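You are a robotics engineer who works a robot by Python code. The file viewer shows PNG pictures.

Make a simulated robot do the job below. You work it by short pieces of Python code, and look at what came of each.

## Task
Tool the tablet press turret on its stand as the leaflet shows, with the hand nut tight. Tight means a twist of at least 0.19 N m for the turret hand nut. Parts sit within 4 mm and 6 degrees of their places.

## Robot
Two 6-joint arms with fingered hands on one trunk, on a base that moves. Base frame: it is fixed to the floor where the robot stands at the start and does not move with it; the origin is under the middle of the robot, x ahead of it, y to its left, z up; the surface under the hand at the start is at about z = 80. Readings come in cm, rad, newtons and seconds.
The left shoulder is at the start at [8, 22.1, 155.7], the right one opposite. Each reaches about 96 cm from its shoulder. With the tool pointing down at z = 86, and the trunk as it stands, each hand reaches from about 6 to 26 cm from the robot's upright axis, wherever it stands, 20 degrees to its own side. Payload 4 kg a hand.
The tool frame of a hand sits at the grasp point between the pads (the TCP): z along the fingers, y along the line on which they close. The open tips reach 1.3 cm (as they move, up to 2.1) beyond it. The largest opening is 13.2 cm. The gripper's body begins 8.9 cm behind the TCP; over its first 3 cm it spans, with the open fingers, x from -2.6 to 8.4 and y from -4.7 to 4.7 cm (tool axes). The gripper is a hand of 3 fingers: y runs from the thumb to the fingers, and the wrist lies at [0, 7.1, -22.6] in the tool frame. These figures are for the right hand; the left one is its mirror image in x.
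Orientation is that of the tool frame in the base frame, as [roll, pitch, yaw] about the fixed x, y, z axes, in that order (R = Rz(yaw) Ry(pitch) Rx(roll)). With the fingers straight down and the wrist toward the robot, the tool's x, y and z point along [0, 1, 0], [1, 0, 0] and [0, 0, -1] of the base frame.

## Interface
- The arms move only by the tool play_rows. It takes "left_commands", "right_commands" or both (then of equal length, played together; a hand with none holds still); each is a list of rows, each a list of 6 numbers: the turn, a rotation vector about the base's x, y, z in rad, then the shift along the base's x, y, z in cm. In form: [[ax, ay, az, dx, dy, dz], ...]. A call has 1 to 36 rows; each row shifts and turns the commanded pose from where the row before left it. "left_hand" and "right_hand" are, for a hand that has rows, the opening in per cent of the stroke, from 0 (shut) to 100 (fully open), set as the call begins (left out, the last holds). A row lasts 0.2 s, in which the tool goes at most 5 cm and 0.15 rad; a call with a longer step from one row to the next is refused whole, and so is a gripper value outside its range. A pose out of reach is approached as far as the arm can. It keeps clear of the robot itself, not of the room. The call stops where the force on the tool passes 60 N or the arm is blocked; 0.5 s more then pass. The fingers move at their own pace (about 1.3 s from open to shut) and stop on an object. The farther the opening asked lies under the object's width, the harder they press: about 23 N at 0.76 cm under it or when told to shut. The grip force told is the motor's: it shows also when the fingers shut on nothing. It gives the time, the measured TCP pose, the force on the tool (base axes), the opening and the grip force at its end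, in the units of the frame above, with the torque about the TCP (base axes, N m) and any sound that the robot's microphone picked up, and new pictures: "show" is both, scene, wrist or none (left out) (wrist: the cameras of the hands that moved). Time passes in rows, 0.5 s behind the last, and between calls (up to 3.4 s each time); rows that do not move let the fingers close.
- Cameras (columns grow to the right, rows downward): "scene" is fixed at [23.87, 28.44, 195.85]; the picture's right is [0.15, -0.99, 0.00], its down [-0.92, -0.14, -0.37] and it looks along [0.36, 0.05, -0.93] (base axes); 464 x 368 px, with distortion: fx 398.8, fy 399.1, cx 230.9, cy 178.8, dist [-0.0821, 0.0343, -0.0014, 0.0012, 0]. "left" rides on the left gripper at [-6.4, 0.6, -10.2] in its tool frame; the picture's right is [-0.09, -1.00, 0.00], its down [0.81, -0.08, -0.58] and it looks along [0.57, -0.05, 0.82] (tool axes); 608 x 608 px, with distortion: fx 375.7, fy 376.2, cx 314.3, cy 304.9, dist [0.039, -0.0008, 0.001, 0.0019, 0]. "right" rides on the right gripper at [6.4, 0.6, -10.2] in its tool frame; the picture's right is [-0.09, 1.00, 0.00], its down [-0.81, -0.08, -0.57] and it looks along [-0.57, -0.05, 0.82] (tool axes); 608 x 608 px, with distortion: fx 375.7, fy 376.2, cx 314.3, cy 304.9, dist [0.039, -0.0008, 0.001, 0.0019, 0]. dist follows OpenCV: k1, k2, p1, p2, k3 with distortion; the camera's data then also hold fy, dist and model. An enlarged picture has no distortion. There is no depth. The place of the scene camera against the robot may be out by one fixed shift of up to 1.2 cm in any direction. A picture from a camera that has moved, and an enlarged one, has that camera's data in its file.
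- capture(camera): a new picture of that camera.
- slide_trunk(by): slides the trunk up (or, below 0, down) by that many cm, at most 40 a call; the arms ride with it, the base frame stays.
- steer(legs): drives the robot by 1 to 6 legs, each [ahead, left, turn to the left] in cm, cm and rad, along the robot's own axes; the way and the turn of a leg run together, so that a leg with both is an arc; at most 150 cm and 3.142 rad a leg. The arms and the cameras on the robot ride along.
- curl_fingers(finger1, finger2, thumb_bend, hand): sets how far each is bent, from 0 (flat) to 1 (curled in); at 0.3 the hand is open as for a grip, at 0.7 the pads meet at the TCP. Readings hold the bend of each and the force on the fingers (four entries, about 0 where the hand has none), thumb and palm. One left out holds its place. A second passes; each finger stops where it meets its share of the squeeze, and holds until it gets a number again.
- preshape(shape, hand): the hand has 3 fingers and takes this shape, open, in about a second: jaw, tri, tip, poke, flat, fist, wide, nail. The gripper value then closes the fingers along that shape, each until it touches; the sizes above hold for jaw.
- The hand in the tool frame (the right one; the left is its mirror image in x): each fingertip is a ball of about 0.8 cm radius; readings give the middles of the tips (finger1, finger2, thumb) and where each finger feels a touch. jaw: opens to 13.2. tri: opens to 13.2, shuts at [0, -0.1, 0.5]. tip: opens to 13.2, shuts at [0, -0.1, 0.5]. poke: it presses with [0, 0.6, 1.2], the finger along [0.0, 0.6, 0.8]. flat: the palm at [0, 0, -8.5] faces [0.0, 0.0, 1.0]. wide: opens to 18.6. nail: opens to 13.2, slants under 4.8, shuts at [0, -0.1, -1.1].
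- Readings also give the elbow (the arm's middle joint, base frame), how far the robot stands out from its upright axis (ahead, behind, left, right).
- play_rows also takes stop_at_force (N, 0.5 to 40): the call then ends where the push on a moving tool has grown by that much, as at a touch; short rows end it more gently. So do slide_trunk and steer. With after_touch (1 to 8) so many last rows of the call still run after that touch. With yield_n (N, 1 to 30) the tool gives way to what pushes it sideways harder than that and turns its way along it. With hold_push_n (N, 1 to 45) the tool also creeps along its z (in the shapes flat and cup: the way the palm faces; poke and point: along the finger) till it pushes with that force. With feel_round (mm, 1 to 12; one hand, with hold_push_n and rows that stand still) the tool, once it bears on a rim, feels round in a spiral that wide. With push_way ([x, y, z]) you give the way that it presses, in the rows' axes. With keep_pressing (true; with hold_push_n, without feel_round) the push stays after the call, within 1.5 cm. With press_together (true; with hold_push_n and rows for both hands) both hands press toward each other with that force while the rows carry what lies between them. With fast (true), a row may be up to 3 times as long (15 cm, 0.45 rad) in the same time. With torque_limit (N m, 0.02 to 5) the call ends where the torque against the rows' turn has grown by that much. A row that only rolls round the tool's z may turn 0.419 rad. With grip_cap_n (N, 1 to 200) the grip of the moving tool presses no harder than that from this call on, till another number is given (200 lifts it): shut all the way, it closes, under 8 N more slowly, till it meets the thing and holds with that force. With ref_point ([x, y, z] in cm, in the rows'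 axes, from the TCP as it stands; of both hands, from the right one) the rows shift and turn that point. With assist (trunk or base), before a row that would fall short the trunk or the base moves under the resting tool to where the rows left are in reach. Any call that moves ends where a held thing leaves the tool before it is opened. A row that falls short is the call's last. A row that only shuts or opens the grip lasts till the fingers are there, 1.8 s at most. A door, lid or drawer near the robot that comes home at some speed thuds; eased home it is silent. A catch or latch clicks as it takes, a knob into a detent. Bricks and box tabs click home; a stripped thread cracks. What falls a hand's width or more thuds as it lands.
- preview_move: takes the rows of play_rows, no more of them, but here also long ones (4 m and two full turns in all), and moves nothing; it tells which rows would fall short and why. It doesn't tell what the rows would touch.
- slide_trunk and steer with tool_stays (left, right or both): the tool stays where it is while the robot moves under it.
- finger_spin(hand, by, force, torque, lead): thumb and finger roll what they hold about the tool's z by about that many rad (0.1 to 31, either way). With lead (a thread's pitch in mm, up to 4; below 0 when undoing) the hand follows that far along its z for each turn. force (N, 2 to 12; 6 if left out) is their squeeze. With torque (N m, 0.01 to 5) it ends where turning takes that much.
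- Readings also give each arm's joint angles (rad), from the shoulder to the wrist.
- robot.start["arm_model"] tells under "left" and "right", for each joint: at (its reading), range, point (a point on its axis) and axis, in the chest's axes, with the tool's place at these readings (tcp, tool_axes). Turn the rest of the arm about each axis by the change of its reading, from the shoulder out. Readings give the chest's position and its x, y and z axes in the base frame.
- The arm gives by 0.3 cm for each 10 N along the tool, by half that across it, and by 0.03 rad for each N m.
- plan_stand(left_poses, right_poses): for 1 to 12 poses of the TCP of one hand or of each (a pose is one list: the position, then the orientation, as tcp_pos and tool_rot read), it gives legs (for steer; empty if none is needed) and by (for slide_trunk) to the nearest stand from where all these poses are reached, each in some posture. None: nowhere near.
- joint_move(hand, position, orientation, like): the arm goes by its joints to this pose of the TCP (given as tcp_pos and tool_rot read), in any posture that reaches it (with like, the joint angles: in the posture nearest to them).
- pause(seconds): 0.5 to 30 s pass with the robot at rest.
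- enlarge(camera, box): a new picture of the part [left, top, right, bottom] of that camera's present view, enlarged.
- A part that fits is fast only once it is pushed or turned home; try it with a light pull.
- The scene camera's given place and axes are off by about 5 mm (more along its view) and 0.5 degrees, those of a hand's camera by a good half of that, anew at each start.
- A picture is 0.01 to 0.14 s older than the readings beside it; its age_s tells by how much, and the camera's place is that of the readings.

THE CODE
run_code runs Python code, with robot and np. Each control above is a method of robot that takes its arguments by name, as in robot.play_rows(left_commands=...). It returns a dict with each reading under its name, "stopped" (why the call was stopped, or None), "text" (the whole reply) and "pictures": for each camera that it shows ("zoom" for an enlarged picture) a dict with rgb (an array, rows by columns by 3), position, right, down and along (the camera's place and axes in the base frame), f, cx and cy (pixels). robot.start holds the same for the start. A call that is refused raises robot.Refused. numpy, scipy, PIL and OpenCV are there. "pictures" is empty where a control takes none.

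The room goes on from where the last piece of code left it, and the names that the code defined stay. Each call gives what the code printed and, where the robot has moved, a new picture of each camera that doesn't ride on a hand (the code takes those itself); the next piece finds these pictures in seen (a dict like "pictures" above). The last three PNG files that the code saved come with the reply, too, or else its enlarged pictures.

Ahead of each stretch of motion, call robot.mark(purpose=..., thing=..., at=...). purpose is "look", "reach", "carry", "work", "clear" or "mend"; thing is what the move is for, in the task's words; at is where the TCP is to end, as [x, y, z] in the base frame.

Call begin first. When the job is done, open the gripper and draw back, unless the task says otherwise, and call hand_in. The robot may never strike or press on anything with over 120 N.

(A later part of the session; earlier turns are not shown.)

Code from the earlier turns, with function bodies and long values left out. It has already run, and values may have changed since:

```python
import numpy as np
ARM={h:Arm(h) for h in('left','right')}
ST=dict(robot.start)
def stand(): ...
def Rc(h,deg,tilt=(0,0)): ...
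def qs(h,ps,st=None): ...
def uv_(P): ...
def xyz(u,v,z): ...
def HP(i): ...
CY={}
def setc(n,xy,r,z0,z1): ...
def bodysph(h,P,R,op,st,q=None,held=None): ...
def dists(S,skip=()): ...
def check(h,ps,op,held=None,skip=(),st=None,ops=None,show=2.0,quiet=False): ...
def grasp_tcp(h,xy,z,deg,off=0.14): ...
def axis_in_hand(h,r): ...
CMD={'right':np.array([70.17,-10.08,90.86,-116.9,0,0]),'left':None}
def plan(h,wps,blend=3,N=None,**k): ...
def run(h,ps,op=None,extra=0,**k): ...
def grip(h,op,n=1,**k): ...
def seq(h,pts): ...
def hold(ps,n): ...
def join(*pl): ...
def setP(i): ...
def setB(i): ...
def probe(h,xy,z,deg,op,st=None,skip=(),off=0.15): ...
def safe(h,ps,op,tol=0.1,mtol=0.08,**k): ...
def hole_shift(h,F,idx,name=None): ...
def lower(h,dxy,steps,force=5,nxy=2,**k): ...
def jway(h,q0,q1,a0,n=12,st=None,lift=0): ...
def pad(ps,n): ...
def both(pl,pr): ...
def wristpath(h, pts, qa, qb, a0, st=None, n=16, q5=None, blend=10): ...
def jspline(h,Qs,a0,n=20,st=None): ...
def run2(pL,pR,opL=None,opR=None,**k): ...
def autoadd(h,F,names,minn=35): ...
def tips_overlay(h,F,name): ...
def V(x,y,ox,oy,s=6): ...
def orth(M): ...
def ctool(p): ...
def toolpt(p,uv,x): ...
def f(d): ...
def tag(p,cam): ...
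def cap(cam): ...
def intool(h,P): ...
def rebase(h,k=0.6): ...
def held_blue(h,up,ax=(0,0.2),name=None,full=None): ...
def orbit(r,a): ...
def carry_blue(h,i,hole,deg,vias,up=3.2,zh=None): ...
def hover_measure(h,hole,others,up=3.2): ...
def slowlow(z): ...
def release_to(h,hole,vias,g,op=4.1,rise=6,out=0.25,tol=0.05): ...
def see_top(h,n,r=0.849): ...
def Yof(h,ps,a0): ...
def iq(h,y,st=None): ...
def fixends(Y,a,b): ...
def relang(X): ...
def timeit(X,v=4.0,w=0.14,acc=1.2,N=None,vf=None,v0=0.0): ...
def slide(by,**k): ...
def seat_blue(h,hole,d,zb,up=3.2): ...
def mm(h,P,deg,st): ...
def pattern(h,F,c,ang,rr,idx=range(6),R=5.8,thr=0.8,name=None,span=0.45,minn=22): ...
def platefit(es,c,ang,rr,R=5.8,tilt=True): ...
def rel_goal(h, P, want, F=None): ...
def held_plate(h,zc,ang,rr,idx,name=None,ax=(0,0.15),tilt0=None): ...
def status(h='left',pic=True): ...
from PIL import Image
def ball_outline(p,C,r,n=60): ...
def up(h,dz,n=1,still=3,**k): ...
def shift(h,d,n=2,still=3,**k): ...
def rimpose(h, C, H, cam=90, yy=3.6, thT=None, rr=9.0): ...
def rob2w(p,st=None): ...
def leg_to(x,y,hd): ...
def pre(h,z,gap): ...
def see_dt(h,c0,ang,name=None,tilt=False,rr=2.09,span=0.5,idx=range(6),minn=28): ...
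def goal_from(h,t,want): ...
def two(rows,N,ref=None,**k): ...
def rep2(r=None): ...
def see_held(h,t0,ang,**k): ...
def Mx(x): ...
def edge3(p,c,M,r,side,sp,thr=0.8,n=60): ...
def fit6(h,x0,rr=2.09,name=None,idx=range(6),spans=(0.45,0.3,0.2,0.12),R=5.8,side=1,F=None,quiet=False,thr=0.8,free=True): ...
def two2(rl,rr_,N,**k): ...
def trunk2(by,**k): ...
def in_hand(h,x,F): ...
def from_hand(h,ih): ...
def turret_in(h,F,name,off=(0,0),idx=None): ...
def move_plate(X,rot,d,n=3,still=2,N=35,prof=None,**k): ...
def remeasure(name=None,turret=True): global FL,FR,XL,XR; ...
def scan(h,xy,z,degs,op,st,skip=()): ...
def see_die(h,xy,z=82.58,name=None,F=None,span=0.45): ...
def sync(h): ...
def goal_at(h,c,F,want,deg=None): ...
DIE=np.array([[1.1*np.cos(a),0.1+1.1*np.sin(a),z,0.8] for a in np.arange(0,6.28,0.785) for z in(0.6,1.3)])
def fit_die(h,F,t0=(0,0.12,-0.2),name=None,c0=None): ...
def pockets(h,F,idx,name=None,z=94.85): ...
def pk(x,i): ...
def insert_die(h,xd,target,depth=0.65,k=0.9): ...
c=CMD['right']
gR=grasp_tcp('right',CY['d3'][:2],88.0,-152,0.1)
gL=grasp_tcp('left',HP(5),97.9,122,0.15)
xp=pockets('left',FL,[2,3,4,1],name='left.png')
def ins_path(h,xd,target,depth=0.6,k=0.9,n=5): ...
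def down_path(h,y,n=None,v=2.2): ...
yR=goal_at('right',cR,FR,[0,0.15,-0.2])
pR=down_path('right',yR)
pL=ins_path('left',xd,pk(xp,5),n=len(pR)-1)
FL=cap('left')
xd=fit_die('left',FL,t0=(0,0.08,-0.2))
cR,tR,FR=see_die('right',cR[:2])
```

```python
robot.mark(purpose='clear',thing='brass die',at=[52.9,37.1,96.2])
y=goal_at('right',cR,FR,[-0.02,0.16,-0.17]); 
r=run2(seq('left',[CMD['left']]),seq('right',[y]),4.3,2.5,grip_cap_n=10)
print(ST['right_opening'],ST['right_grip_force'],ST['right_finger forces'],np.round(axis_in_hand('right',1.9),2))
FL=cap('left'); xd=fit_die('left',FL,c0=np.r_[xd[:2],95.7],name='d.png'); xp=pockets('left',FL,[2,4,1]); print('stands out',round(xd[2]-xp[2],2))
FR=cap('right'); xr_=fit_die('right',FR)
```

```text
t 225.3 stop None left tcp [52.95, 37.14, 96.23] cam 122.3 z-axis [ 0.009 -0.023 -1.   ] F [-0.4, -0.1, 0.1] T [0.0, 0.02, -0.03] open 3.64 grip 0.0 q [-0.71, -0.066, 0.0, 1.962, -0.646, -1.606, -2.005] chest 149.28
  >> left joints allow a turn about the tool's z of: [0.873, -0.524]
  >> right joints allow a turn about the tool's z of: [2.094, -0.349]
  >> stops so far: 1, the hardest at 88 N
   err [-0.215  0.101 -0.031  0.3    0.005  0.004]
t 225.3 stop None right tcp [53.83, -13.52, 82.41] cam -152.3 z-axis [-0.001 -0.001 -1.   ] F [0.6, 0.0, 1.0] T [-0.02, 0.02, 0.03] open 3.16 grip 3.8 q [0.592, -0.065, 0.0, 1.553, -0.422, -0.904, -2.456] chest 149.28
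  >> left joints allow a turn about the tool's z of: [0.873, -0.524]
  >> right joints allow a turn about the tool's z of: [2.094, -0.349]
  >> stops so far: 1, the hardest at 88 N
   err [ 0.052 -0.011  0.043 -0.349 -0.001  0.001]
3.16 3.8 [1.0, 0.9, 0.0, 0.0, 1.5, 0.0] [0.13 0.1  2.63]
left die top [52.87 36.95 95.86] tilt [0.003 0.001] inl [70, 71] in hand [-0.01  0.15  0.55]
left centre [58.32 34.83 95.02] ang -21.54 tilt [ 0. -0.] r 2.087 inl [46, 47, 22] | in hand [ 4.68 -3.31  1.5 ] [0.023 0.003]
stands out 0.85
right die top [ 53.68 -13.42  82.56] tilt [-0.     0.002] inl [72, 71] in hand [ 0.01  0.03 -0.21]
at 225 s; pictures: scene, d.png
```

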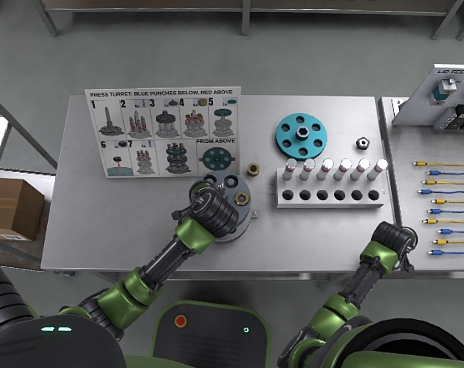

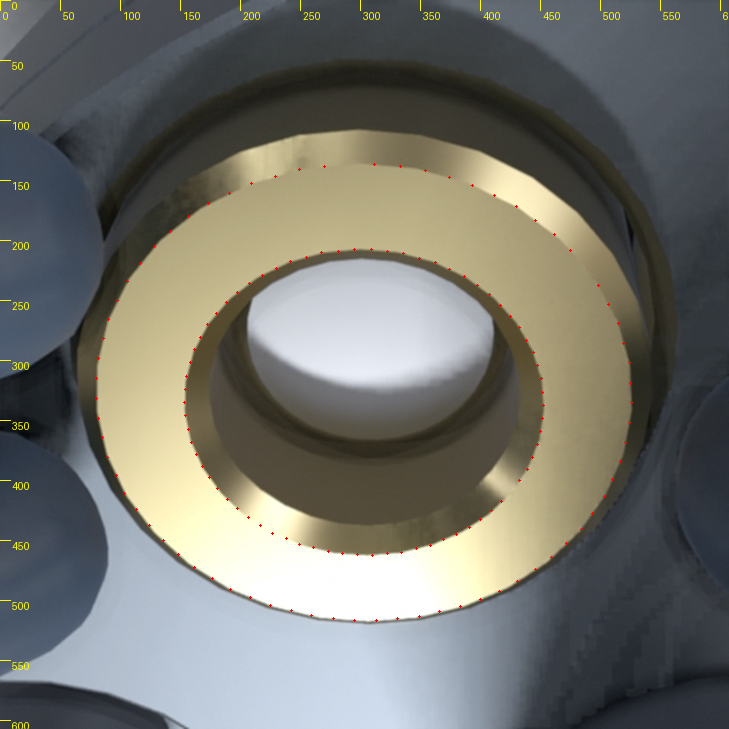

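```python
setc('D5',HP(5),1.9,94,95.7); setc('D3',HP(3),1.9,94,95.7); setc('d3',[0,0],0.1,0,1)
c=CMD['right'].copy(); gR=grasp_tcp('right',HP(4),98.1,-116,0.12)
p=plan('right',[[c[0],c[1]+0.3,87,c[3]],[52.5,0,95,-140],[52,20,99,-120],[52.6,28,98.8,-116],gR],blend=4,v=4.6)
pR=seq('right',[c]+list(p.Y[1:]))
cl=CMD['left']; pL=plan('left',[[cl[0]-0.1,cl[1]+0.1,99,cl[3],*cl[4:6]],[54.5,44,99.5,114],[61,49,99.5,106]],blend=2.5,v=3); pL=pad(pL,len(pR)-1)
safe('right',pR,3.2,held=DIE,ops=pL,skip=('bench',)); safe('left',pL,4.4,ops=pR,tol=0.0)
robot.mark(purpose='carry',thing='brass die',at=[float(v) for v in gR[:3]])
r=run2(pL,pR)
FR=cap('right'); xd=fit_die('right',FR,name='d.png'); xp=pockets('right',FR,[4,0,1],name='right.png'); print('pocket',np.round(pk(xp,4),2),'delta',np.round(pk(xp,4)-xd[:3],2))
```

```text
right rows 17 joint margin 0.34 at 11.7 elbow min 1.56 max joint step 0.15 near: {'dt': (1.15, 17.0), 'D3': (1.58, 17.0), 'D5': (1.85, 17.0), 'dthub': (1.87, 17.0)}
left rows 17 joint margin 0.36 at 2.0 elbow min 1.97 max joint step 0.12 near: {'dt': (0.13, 0.0), 'D5': (0.21, 0.0), 'hex': (1.49, 0.0), 'dthub': (1.65, 0.0), 'stud': (1.74, 0.0)}
t 230.1 stop None left tcp [60.85, 48.96, 99.31] cam 106.1 z-axis [ 0.001  0.001 -1.   ] F [-0.3, -0.3, 0.0] T [-0.02, 0.0, -0.01] open 4.35 grip 0.1 q [-0.279, -0.033, 0.0, 2.023, -0.342, -1.372, -2.648] chest 149.26
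  >> left joints allow a turn about the tool's z of: [0.175, -1.047]
  >> right joints allow a turn about the tool's z of: [0.524, -0.873]
  >> stops so far: 1, the hardest at 88 N
   err [-0.15  -0.04  -0.19   0.146  0.001 -0.001]
t 230.1 stop None right tcp [54.07, 31.29, 98.15] cam -116.1 z-axis [ 0.004 -0.003 -1.   ] F [0.8, 0.3, -1.8] T [0.04, 0.0, 0.02] open 3.12 grip 9.8 q [-0.675, -0.052, 0.0, 2.0, -0.635, -1.611, -2.121] chest 149.26
  >> left joints allow a turn about the tool's z of: [0.175, -1.047]
  >> right joints allow a turn about the tool's z of: [0.524, -0.873]
  >> stops so far: 1, the hardest at 88 N
   err [ 0.228  0.117  0.05  -0.138 -0.003 -0.004]
right die top [53.97 31.12 98.25] tilt [-0.016 -0.018] inl [69, 71] in hand [ 0.    0.17 -0.2 ]
right centre [58.48 34.8  94.95] ang -23.44 tilt [-0.  0.] r 2.279 inl [22, 21, 9] | in hand [-5.3  -2.25  3.1 ] [ 0.001 -0.003]
pocket [53.82 31.35 94.95] delta [-0.15  0.23 -3.3 ]
at 230 s; pictures: scene, d.png, right.png
```

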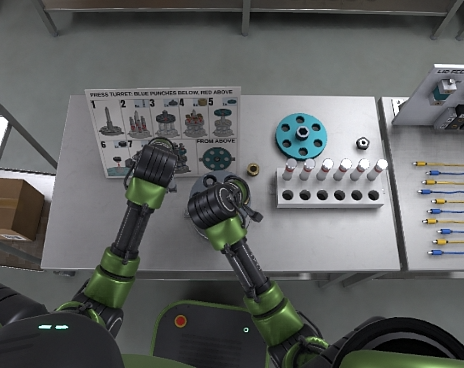

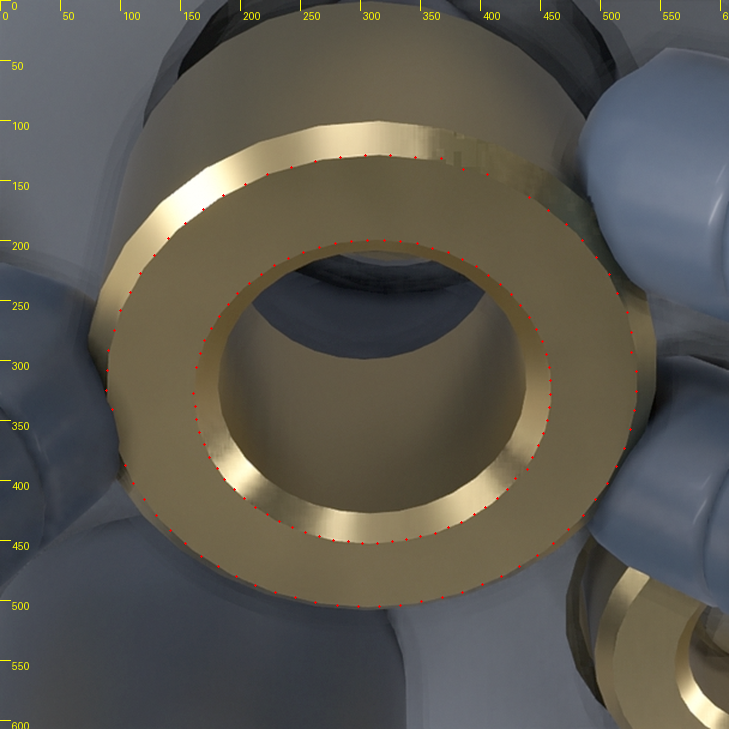

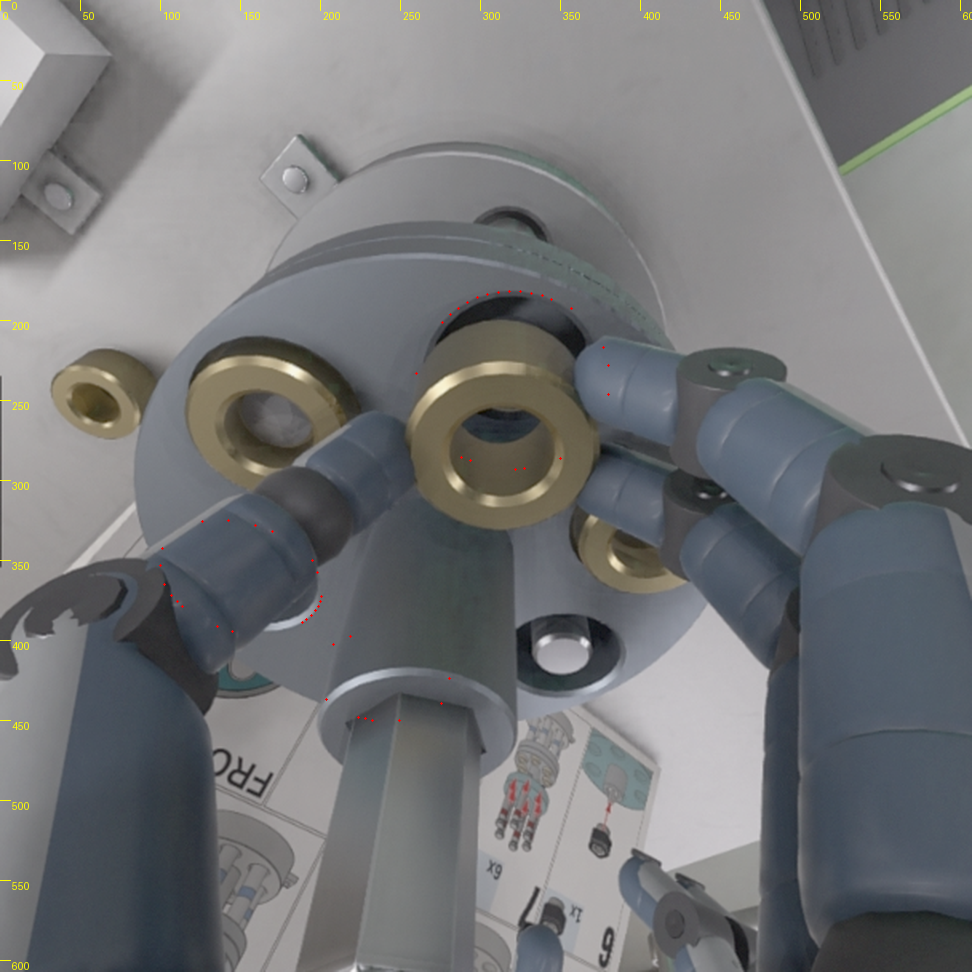

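```python
x3=fit_die('right',FR,c0=np.r_[HP(3),95.7],name='d.png'); print('offset',np.round(x3[:2]-HP(3),2))
xp=pockets('right',FR,[4,2],name='right.png'); print('pocket',np.round(pk(xp,4),2),'delta',np.round(pk(xp,4)-xd[:3],2),'| by die',np.round(x3[:2]-HP(3)+HP(4)-xd[:2],2))
```

```text
right die top [59.16 29.05 95.71] tilt [-0.004 -0.006] inl [49, 53] in hand [-0.43 -5.4   2.35]
offset [ 0.03 -0.05]
right centre [58.3  34.78 94.92] ang -21.49 tilt [-0.  0.] r 2.093 inl [28, 42] | in hand [-5.2  -2.09  3.13] [ 0.001 -0.003]
pocket [53.76 31.17 94.92] delta [-0.21  0.06 -3.33] | by die [-0.21  0.05]
at 230 s; pictures: d.png, right.png
```

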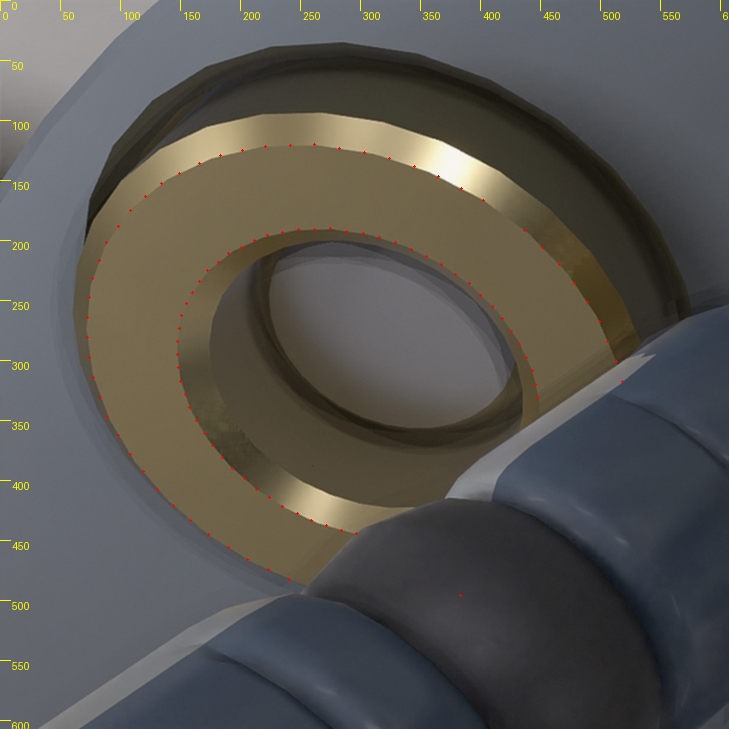

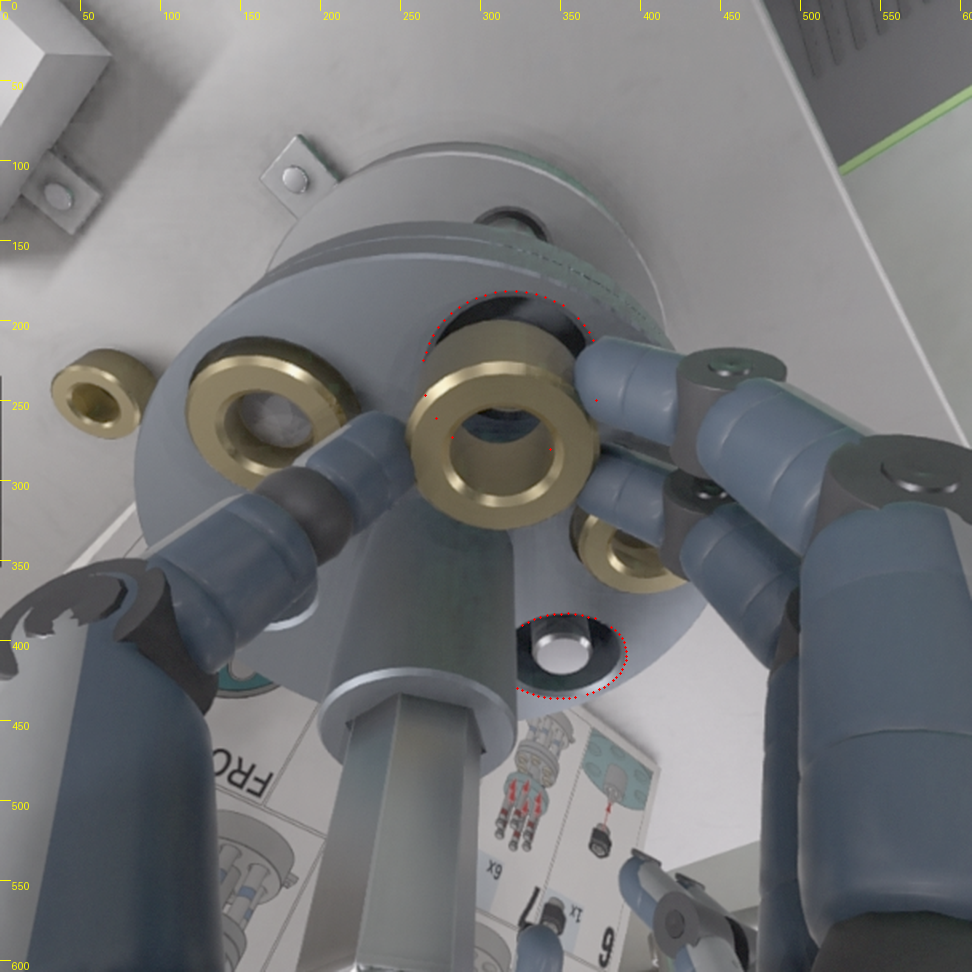

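```python
p=ins_path('right',xd,pk(xp,4),depth=0.5,k=0.7)
robot.mark(purpose='carry',thing='brass die',at=[float(v) for v in p.Y[-1][:3]])
r=run('right',p,stop_at_force=4)
if not r['stopped']:
    robot.mark(purpose='clear',thing='brass die',at=[float(v) for v in p.Y[-1][:3]])
    r=grip('right',4.1)
FR=cap('right'); x4=fit_die('right',FR,c0=np.r_[HP(4),95.75],name='d.png'); x3=fit_die('right',FR,c0=np.r_[HP(3),95.7])
```

```text
t 231.5 stop None right tcp [53.78, 31.28, 96.57] cam -116.3 z-axis [-0.018  0.006 -1.   ] F [0.7, -0.1, -2.0] T [0.0, -0.06, 0.0] open 3.12 grip 9.9 q [-0.67, -0.063, 0.0, 1.969, -0.614, -1.587, -2.1] chest 149.26
  >> right joints allow a turn about the tool's z of: [0.698, -0.873]
  >> stops so far: 1, the hardest at 88 N
   err [ 0.147  0.052 -0.001 -0.254 -0.005  0.005]
t 232.6 stop None right tcp [53.68, 31.18, 96.47] cam -116.3 z-axis [-0.018  0.006 -1.   ] F [0.0, 0.3, 0.5] T [-0.02, 0.02, -0.01] open 4.11 grip 0.0 q [-0.668, -0.063, 0.0, 1.97, -0.614, -1.585, -2.101] chest 149.26
  >> right joints allow a turn about the tool's z of: [0.698, -0.873]
  >> stops so far: 1, the hardest at 88 N
   tips [[1.22, 2.78, 0.53], [-1.21, 2.87, 0.61], [-0.01, -2.87, 0.41]] ff [0.1, 0.1, 0.0, 0.0, 0.0, 0.0] meanF [0.31, 0.24, -0.59]
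right die top [53.67 31.14 95.67] tilt [-0.001 -0.001] inl [68, 69] in hand [-0.13  0.05  0.72]
right die top [58.84 29.01 95.94] tilt [0.018 0.025] inl [42, 46] in hand [-0.5  -5.53  0.36]
at 233 s; pictures: scene, d.png
```

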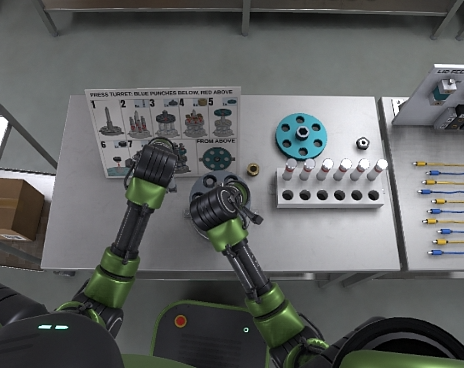

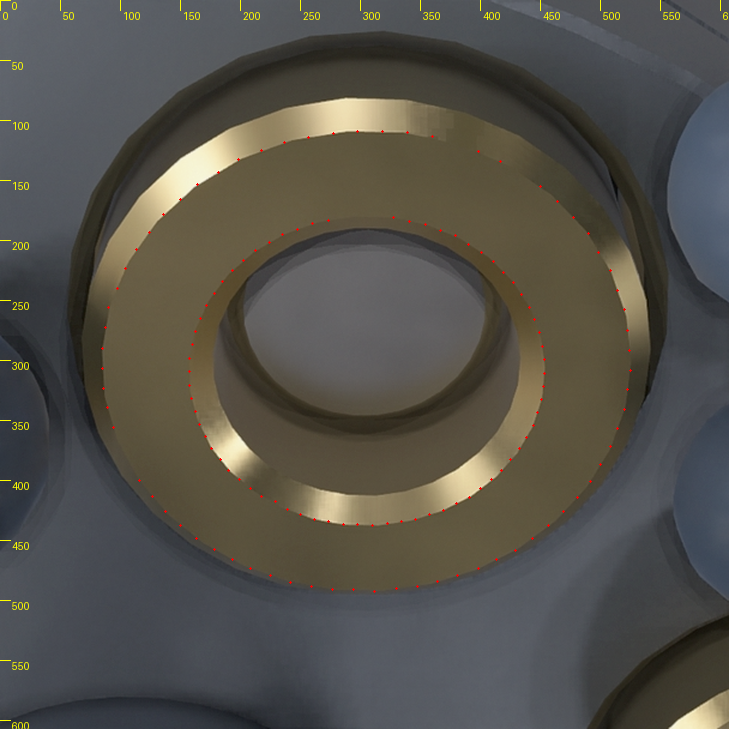

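```python
setc('D4',HP(4),1.9,94,95.7)
c=CMD['right'].copy()
pR=plan('right',[[c[0]-0.1,c[1]-0.1,99.3,c[3],*c[4:6]],[50.5,22,100.5,-120],[50,6,101,-130]],blend=2.5,v=4.2)
for deg in (92,97,102):
    gL=grasp_tcp('left',CY['d1'][:2],88.0,deg,0.1)
    p=plan('left',[[68.5,40,100.5,102],[72.6,29.5,97,deg],gL],blend=4,v=3.5)
    pL=seq('left',[CMD['left']]*4+list(p.Y[1:])); a,b=both(pL,pR)
    check('left',a,5.2,ops=b); g2=gL.copy(); g2[2]=82.4; print('   ',scan('left',CY['d1'][:2],82.4,[deg],5.2,stand(),('d1','bench')))
check('right',b,4.1,ops=a)
```

```text
left rows 17 joint margin 0.36 at 0.0 elbow min 0.95 max joint step 0.13 near: {'dt': (1.97, 14.7)}
    92:*0.58/0.8stud
left rows 17 joint margin 0.36 at 0.0 elbow min 0.93 max joint step 0.13 near: {}
    97:*0.54/1.3
left rows 17 joint margin 0.36 at 0.0 elbow min 0.9 max joint step 0.14 near: {}
    102:*0.49/1.9
right rows 17 joint margin 0.21 at 9.7 elbow min 1.99 max joint step 0.15 near: {'D4': (0.11, 0.0), 'D3': (0.35, 0.0), 'dt': (0.4, 0.0), 'D5': (0.98, 0.0), 'stud': (1.61, 0.0), 'hex': (1.84, 0.0)}
at 233 s; pictures: none, as the robot has not moved
```

```python
gL=grasp_tcp('left',CY['d1'][:2],88.0,103,0.1)
p=plan('left',[[68.5,40,100.5,104],[72.6,29.5,97,103],gL],blend=4,v=3.5)
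pL=seq('left',[CMD['left']]*3+list(p.Y[1:])); a,b=both(pL,pR); safe('left',a,5.2,ops=b)
robot.mark(purpose='reach',thing='brass die',at=[float(v) for v in gL[:3]])
r=run2(a,b,5.2,None)
cL,tL,FL=see_die('left',CY['d1'][:2],name='d.png'); Image.fromarray(FL['rgb']).save('l.png')
```

```text
left rows 16 joint margin 0.36 at 0.0 elbow min 0.89 max joint step 0.14 near: {}
t 236.9 stop None left tcp [73.75, 27.36, 87.83] cam 103.1 z-axis [-0.003  0.006 -1.   ] F [0.6, -0.6, 0.4] T [0.04, -0.01, 0.0] open 5.18 grip 0.0 q [-0.599, 0.545, 0.0, 0.887, -0.586, -0.991, -2.126] chest 149.11
  >> left joints allow a turn about the tool's z of: [0.524, -0.698]
  >> right joints allow a turn about the tool's z of: [0.873, -0.349]
  >> stops so far: 1, the hardest at 88 N
   err [-0.051  0.247 -0.17   0.109  0.006  0.003]
t 236.9 stop None right tcp [50.18, 5.98, 101.07] cam -130.3 z-axis [-0.005 -0.002 -1.   ] F [-0.2, -0.5, 0.0] T [0.02, 0.0, -0.04] open 4.1 grip 0.1 q [0.068, -0.333, 0.0, 2.344, -0.414, -1.44, -2.548] chest 149.11
  >> left joints allow a turn about the tool's z of: [0.524, -0.698]
  >> right joints allow a turn about the tool's z of: [0.873, -0.349]
  >> stops so far: 1, the hardest at 88 N
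   err [ 0.18  -0.02   0.07  -0.291 -0.002  0.005]
left die [73.88 27.04 82.58] r 1.744 72 free [73.87 27.05 82.62] in hand [ 0.09 -0.15  5.36]
at 237 s; pictures: scene, d.png, l.png
```

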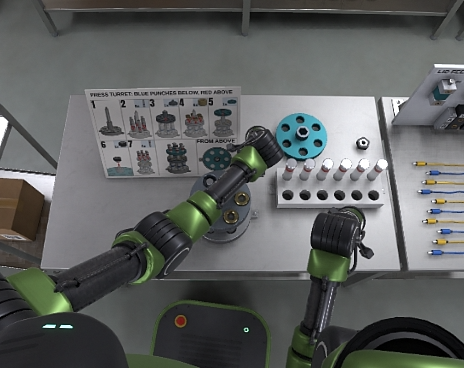

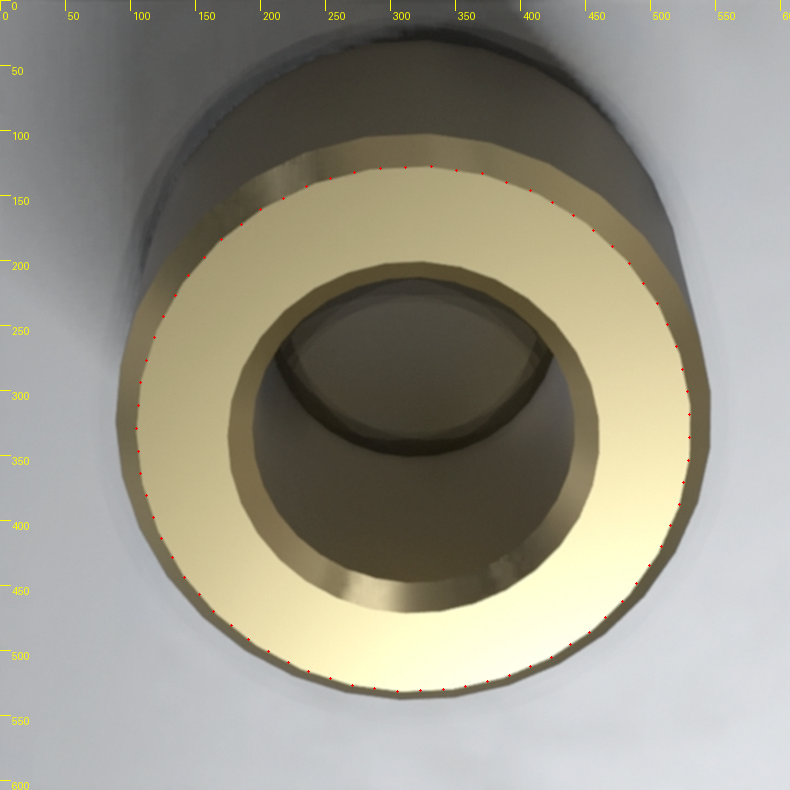

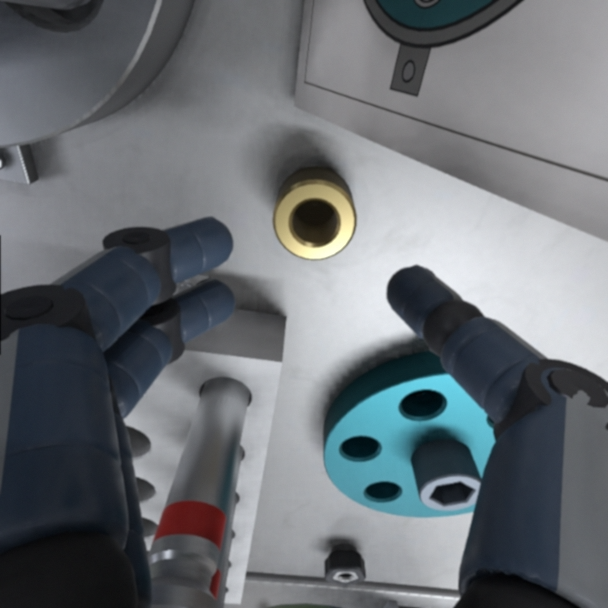

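```python
y=goal_at('left',cL,FL,[0,0.12,-0.2]); p=down_path('left',y); safe('left',p,4.7,skip=('d1','bench'))
robot.mark(purpose='reach',thing='brass die',at=[float(v) for v in y[:3]])
r=run('left',p,4.7); cL,tL,FL=see_die('left',cL[:2])
def close_die(h,c,F):
    y=goal_at(h,c,F,[0,0.13,-0.19]); r=run(h,seq(h,[y,y]),2.5,grip_cap_n=10); print('  ',ST[h+'_opening'],ST[h+'_grip_force'],ST[h+'_finger forces'],np.round(axis_in_hand(h,1.9),2)); return r
if np.linalg.norm(tL-[0,0.13,-0.19])<0.45: close_die('left',cL,FL); xd=fit_die('left',cap('left'))
```

```text
left rows 5 joint margin 0.47 at 5.0 elbow min 0.5 max joint step 0.14 near: {}
t 238.2 stop None left tcp [73.85, 27.04, 82.33] cam 103.1 z-axis [-0.005  0.006 -1.   ] F [-0.4, 0.1, 0.4] T [0.0, -0.01, 0.0] open 4.71 grip 0.1 q [-0.597, 0.681, 0.0, 0.471, -0.728, -0.768, -1.906] chest 149.11
  >> left joints allow a turn about the tool's z of: [0.524, 0.0]
  >> stops so far: 1, the hardest at 88 N
   err [-0.217 -0.059 -0.108  0.11   0.006  0.005]
left die [73.88 27.15 82.58] r 1.73 72 free [73.89 27.11 82.52] in hand [-0.05  0.08 -0.11]
t 239.2 stop None left tcp [74.0, 27.22, 82.16] cam 103.1 z-axis [-0.003  0.006 -1.   ] F [-0.1, 0.1, 0.7] T [0.04, 0.03, 0.02] open 3.16 grip 9.7 q [-0.595, 0.689, 0.0, 0.449, -0.737, -0.757, -1.897] chest 149.11
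  >> left joints allow a turn about the tool's z of: [0.524, 0.0]
  >> stops so far: 1, the hardest at 88 N
   err [-0.107  0.066 -0.2    0.109  0.006  0.003]
   3.16 9.7 [1.2, 0.9, 0.0, 0.0, 2.0, 0.0] [-0.13  0.14  2.61]
left die top [73.89 27.12 82.55] tilt [ 0.003 -0.002] inl [72, 72] in hand [ 0.02  0.12 -0.21]
at 239 s; pictures: scene, 887_zoom.png, 890_zoom.png
```

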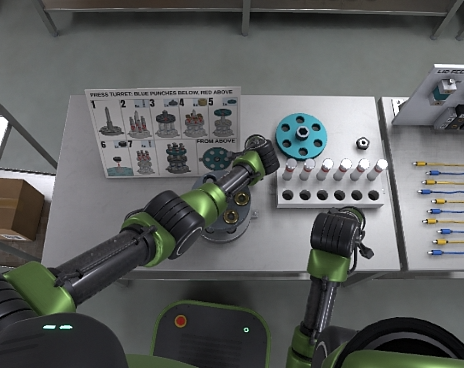

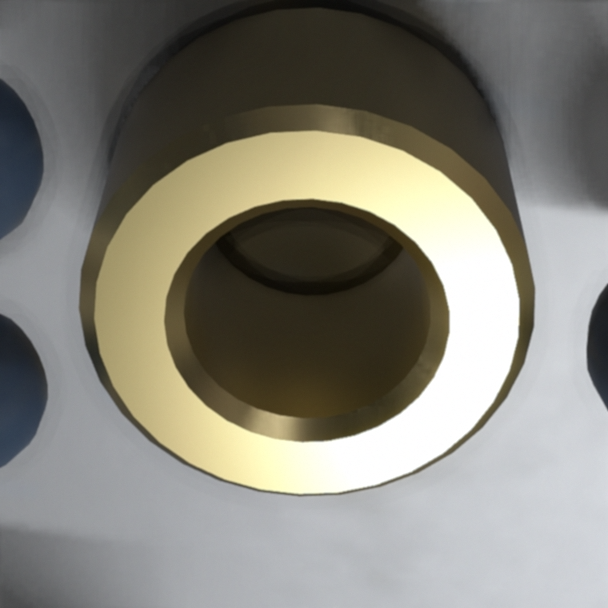

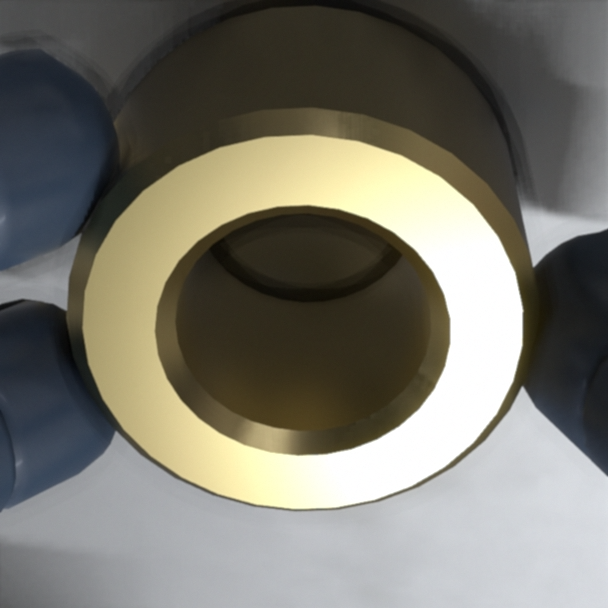

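```python
setc('d1',[0,0],0.1,0,1); c=CMD['left'].copy(); gL=grasp_tcp('left',HP(0),98.1,105,0.12); gL[:2]+=[0.2,0]
p=plan('left',[[c[0]-0.3,c[1]+0.2,90,c[3]],[71.5,31,98.5,103],[67,41.5,99.5,104],[61,42.5,98.8,105],gL],blend=3.5,v=4)
p=seq('left',[c]+list(p.Y[1:])); safe('left',p,3.2,held=DIE,skip=('bench',))
robot.mark(purpose='carry',thing='brass die',at=[float(v) for v in gL[:3]])
r=run('left',p)
FL=cap('left'); xd=fit_die('left',FL,name='d.png'); xp=pockets('left',FL,[2,1,0],name='left.png'); print('pocket',np.round(pk(xp,0),2),'delta',np.round(pk(xp,0)-xd[:3],2))
```

```text
left rows 15 joint margin 0.45 at 0.0 elbow min 0.49 max joint step 0.22 near: {'dt': (1.15, 15.0), 'D5': (1.64, 15.0), 'dthub': (1.8, 15.0), 'leaflet': (1.95, 3.0)}
t 242.9 stop None left tcp [57.65, 40.53, 98.05] cam 105.4 z-axis [-0.    -0.001 -1.   ] F [0.3, -0.7, -2.3] T [0.02, -0.04, -0.01] open 3.14 grip 9.8 q [-0.532, -0.038, 0.0, 1.99, -0.469, -1.426, -2.428] chest 149.19
  >> left joints allow a turn about the tool's z of: [0.524, -0.873]
  >> stops so far: 1, the hardest at 88 N
   err [-0.074 -0.077 -0.05   0.401 -0.001  0.   ]
left die top [57.49 40.36 98.39] tilt [-0.011 -0.02 ] inl [70, 68] in hand [ 0.01  0.15 -0.22]
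left centre [58.36 34.7  94.91] ang -21.4 tilt [0. 0.] r 2.089 inl [22, 37, 56] | in hand [5.7  0.81 3.27] [0.001 0.001]
pocket [57.49 40.44 94.91] delta [ 0.    0.08 -3.48]
at 243 s; pictures: scene, d.png, left.png
```

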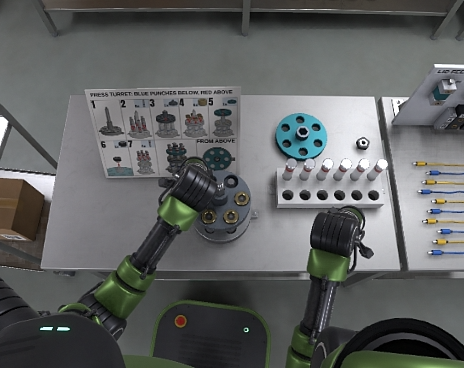

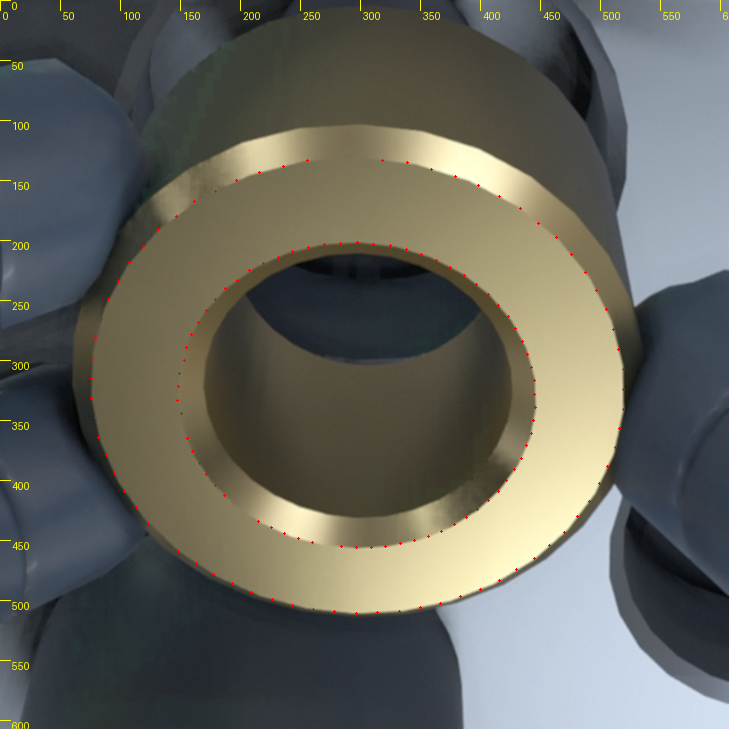

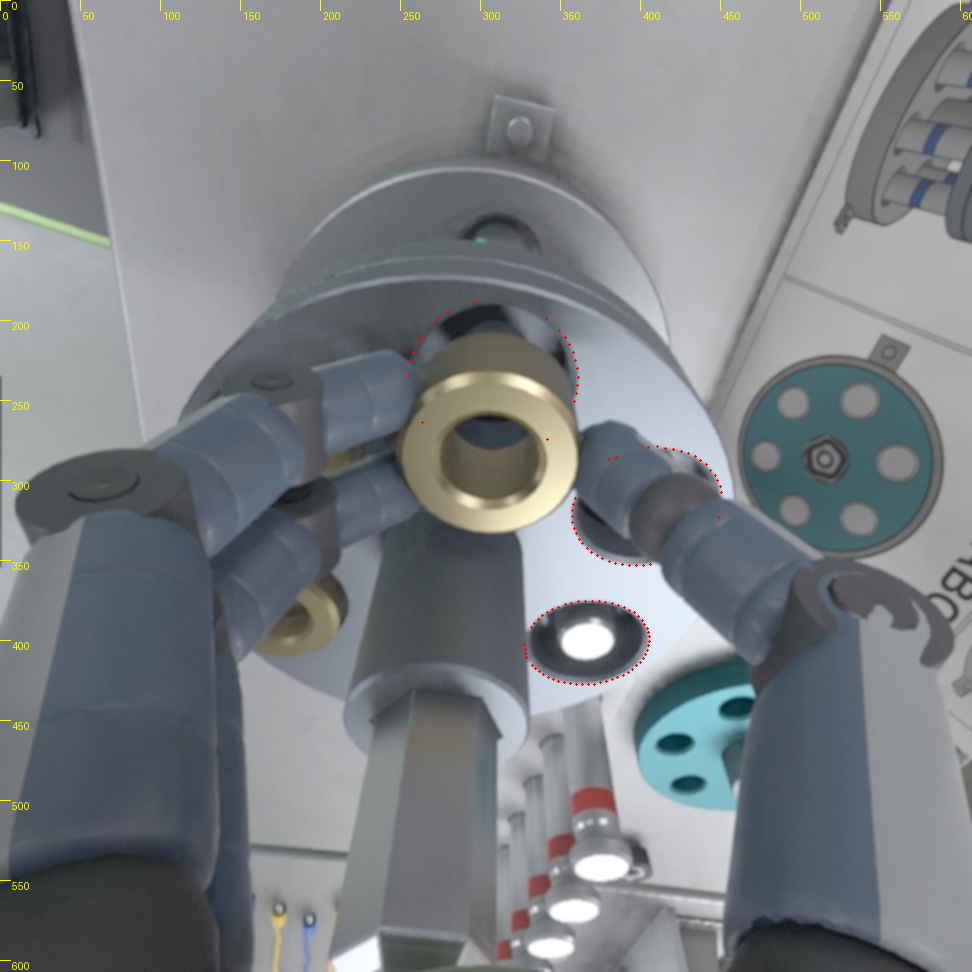

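```python
p=ins_path('left',xd,pk(xp,0),depth=0.5,k=0.7)
robot.mark(purpose='carry',thing='brass die',at=[float(v) for v in p.Y[-1][:3]])
r=run('left',p,stop_at_force=4)
if not r['stopped']:
    robot.mark(purpose='clear',thing='brass die',at=[float(v) for v in p.Y[-1][:3]])
    r=grip('left',4.1)
FL=cap('left'); x4=fit_die('left',FL,c0=np.r_[HP(0),95.75],name='d.png'); xp=pockets('left',FL,[1,0]); print('stands out',round(x4[2]-xp[2],2))
setc('D0',HP(0),1.9,94,95.7)
```

```text
t 244.3 stop None left tcp [57.61, 40.67, 96.48] cam 105.3 z-axis [-0.012  0.009 -1.   ] F [0.8, -0.4, -0.6] T [-0.02, 0.02, 0.04] open 3.14 grip 10.0 q [-0.527, -0.044, 0.0, 1.946, -0.471, -1.393, -2.417] chest 149.19
  >> left joints allow a turn about the tool's z of: [0.524, -1.047]
  >> stops so far: 1, the hardest at 88 N
   err [-0.117 -0.012  0.059  0.29   0.002 -0.002]
t 245.5 stop None left tcp [57.62, 40.7, 96.45] cam 105.3 z-axis [-0.012  0.009 -1.   ] F [0.5, 0.9, 0.2] T [-0.01, -0.02, 0.02] open 4.14 grip 0.2 q [-0.527, -0.044, 0.0, 1.944, -0.471, -1.391, -2.416] chest 149.19
  >> left joints allow a turn about the tool's z of: [0.524, -1.047]
  >> stops so far: 1, the hardest at 88 N
   tips [[-1.22, 2.78, 0.46], [1.21, 2.8, 0.48], [0.0, -2.92, 0.44]] ff [0.0, 0.0, 0.1, 0.0, 0.1, 0.1] meanF [-0.2, -0.06, -0.53]
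left die top [57.64 40.5  95.76] tilt [ 0.001 -0.001] inl [69, 70] in hand [0.07 0.2  0.71]
left centre [58.49 34.75 94.93] ang -21.61 tilt [0. 0.] r 2.086 inl [34, 55] | in hand [5.85 0.88 1.49] [-0.01  0.01]
stands out 0.83
at 246 s; pictures: scene, d.png
```

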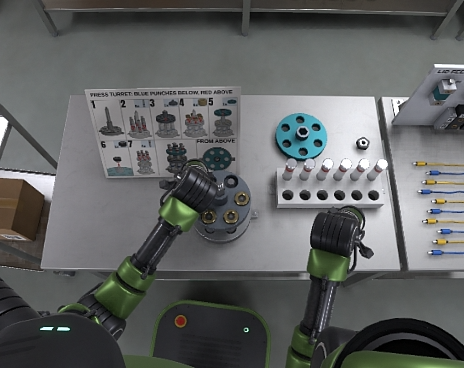

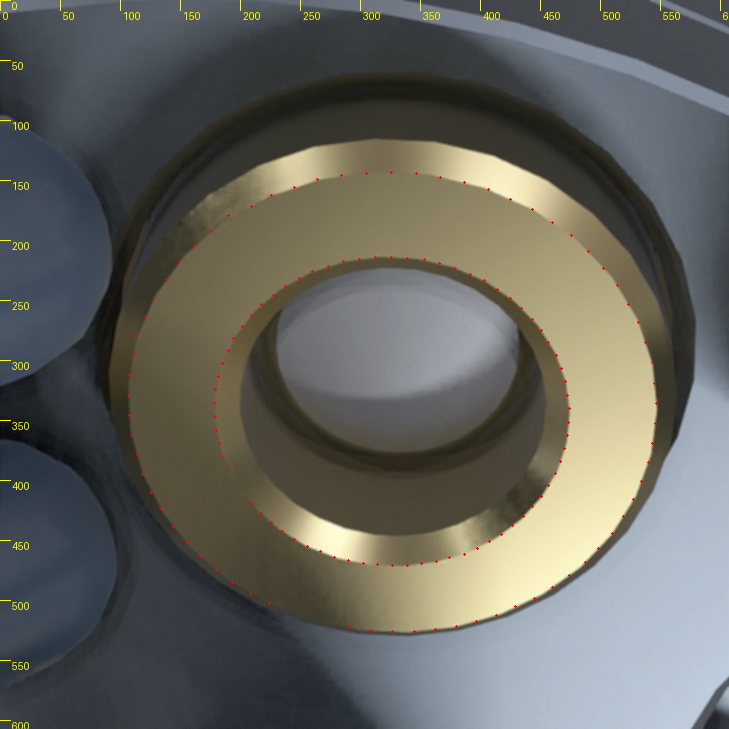

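```python
def ext(th): # reach of the base toward the bench at relative heading th
    pts=np.array([[16,16.5],[16,-16.5],[-21,16.5],[-21,-16.5]]); return (pts@np.array([np.cos(th),-np.sin(th)])).max()+8
def st_uv(u,v,th,ch): p=xyz(u,v,0); return (p[0],p[1],np.radians(8.53+th),ch)
def evalp(h,xy,z,deg,op,st,skip=()):
    g=grasp_tcp(h,xy,z,deg,0.12); R=Rc(h,deg); q=qs(h,[(g[:3],R)],st)[0]
    if np.isnan(q[0]): return -9,-9,'',q
    d=dists(bodysph(h,g[:3],R,op,st,q),skip); n=min(d,key=d.get); return ARM[h].margin(q),d[n],n,q
print(uv_([93.5,50.3,0]),uv_([92.3,63.6,0]))
res=[]
for th in(-60,-75,-90):
    u=47.5-ext(np.radians(th))
    for v in(45,55,65,75):
        row=[]
        for n in('dA','dB'):
            best=None
            for ch in range(126,156,3):
                for deg in range(-120,60,12):
                    m,d,nn,q=evalp('left',CY[n][:2],82.4,deg,5.2,st_uv(u,v,th,ch),(n,'bench'))
                    sc=min((m-0.1)*10,d)
                    if best is None or sc>best[0]: best=(round(sc,2),ch,deg,round(m,2),round(d,1),nn)
            row.append(best)
        print(th,round(u,1),v,[tuple(float(a) if not isinstance(a,str) else a for a in b) for b in row])
```

```text
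[99.9 35.9  0. ] [100.7  49.2   0. ]
-60 17.2 45 [(2.04, 141.0, -12.0, 0.32, 2.0, 'leaflet'), (1.4, 144.0, 12.0, 0.37, 1.4, 'leaflet')]
-60 17.2 55 [(1.47, 135.0, -24.0, 0.25, 1.9, 'strut'), (1.18, 144.0, 12.0, 0.44, 1.2, 'leaflet')]
-60 17.2 65 [(0.02, 126.0, -24.0, 0.3, 0.0, 'leaflet'), (1.67, 135.0, -24.0, 0.27, 2.3, 'leaflet')]
-60 17.2 75 [(-1.97, 126.0, 24.0, 0.47, -2.0, 'leaflet'), (1.44, 138.0, 12.0, 0.24, 1.5, 'leaflet')]
-75 19.4 45 [(1.86, 147.0, 0.0, 0.4, 1.9, 'leaflet'), (2.21, 144.0, 0.0, 0.34, 2.2, 'leaflet')]
-75 19.4 55 [(2.38, 144.0, -12.0, 0.34, 2.5, 'leaflet'), (2.56, 144.0, -12.0, 0.36, 2.8, 'leaflet')]
-75 19.4 65 [(0.77, 141.0, 0.0, 0.49, 0.8, 'leaflet'), (2.65, 141.0, -24.0, 0.39, 2.7, 'leaflet')]
-75 19.4 75 [(1.31, 132.0, -12.0, 0.26, 1.3, 'leaflet'), (1.76, 135.0, -36.0, 0.31, 1.8, 'strut')]
-90 23.0 45 [(1.13, 144.0, -24.0, 0.21, 1.4, 'leaflet'), (0.65, 141.0, -120.0, 0.17, 1.3, 'strut')]
-90 23.0 55 [(2.23, 150.0, 0.0, 0.35, 2.2, 'leaflet'), (0.58, 144.0, -24.0, 0.16, 2.7, 'strut')]
-90 23.0 65 [(1.9, 144.0, -24.0, 0.31, 1.9, 'strut'), (2.26, 144.0, -24.0, 0.33, 2.3, 'leaflet')]
-90 23.0 75 [(2.29, 141.0, -12.0, 0.33, 2.4, 'leaflet'), (2.19, 147.0, 0.0, 0.47, 2.2, 'leaflet')]
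at 246 s; pictures: none, as the robot has not moved
```

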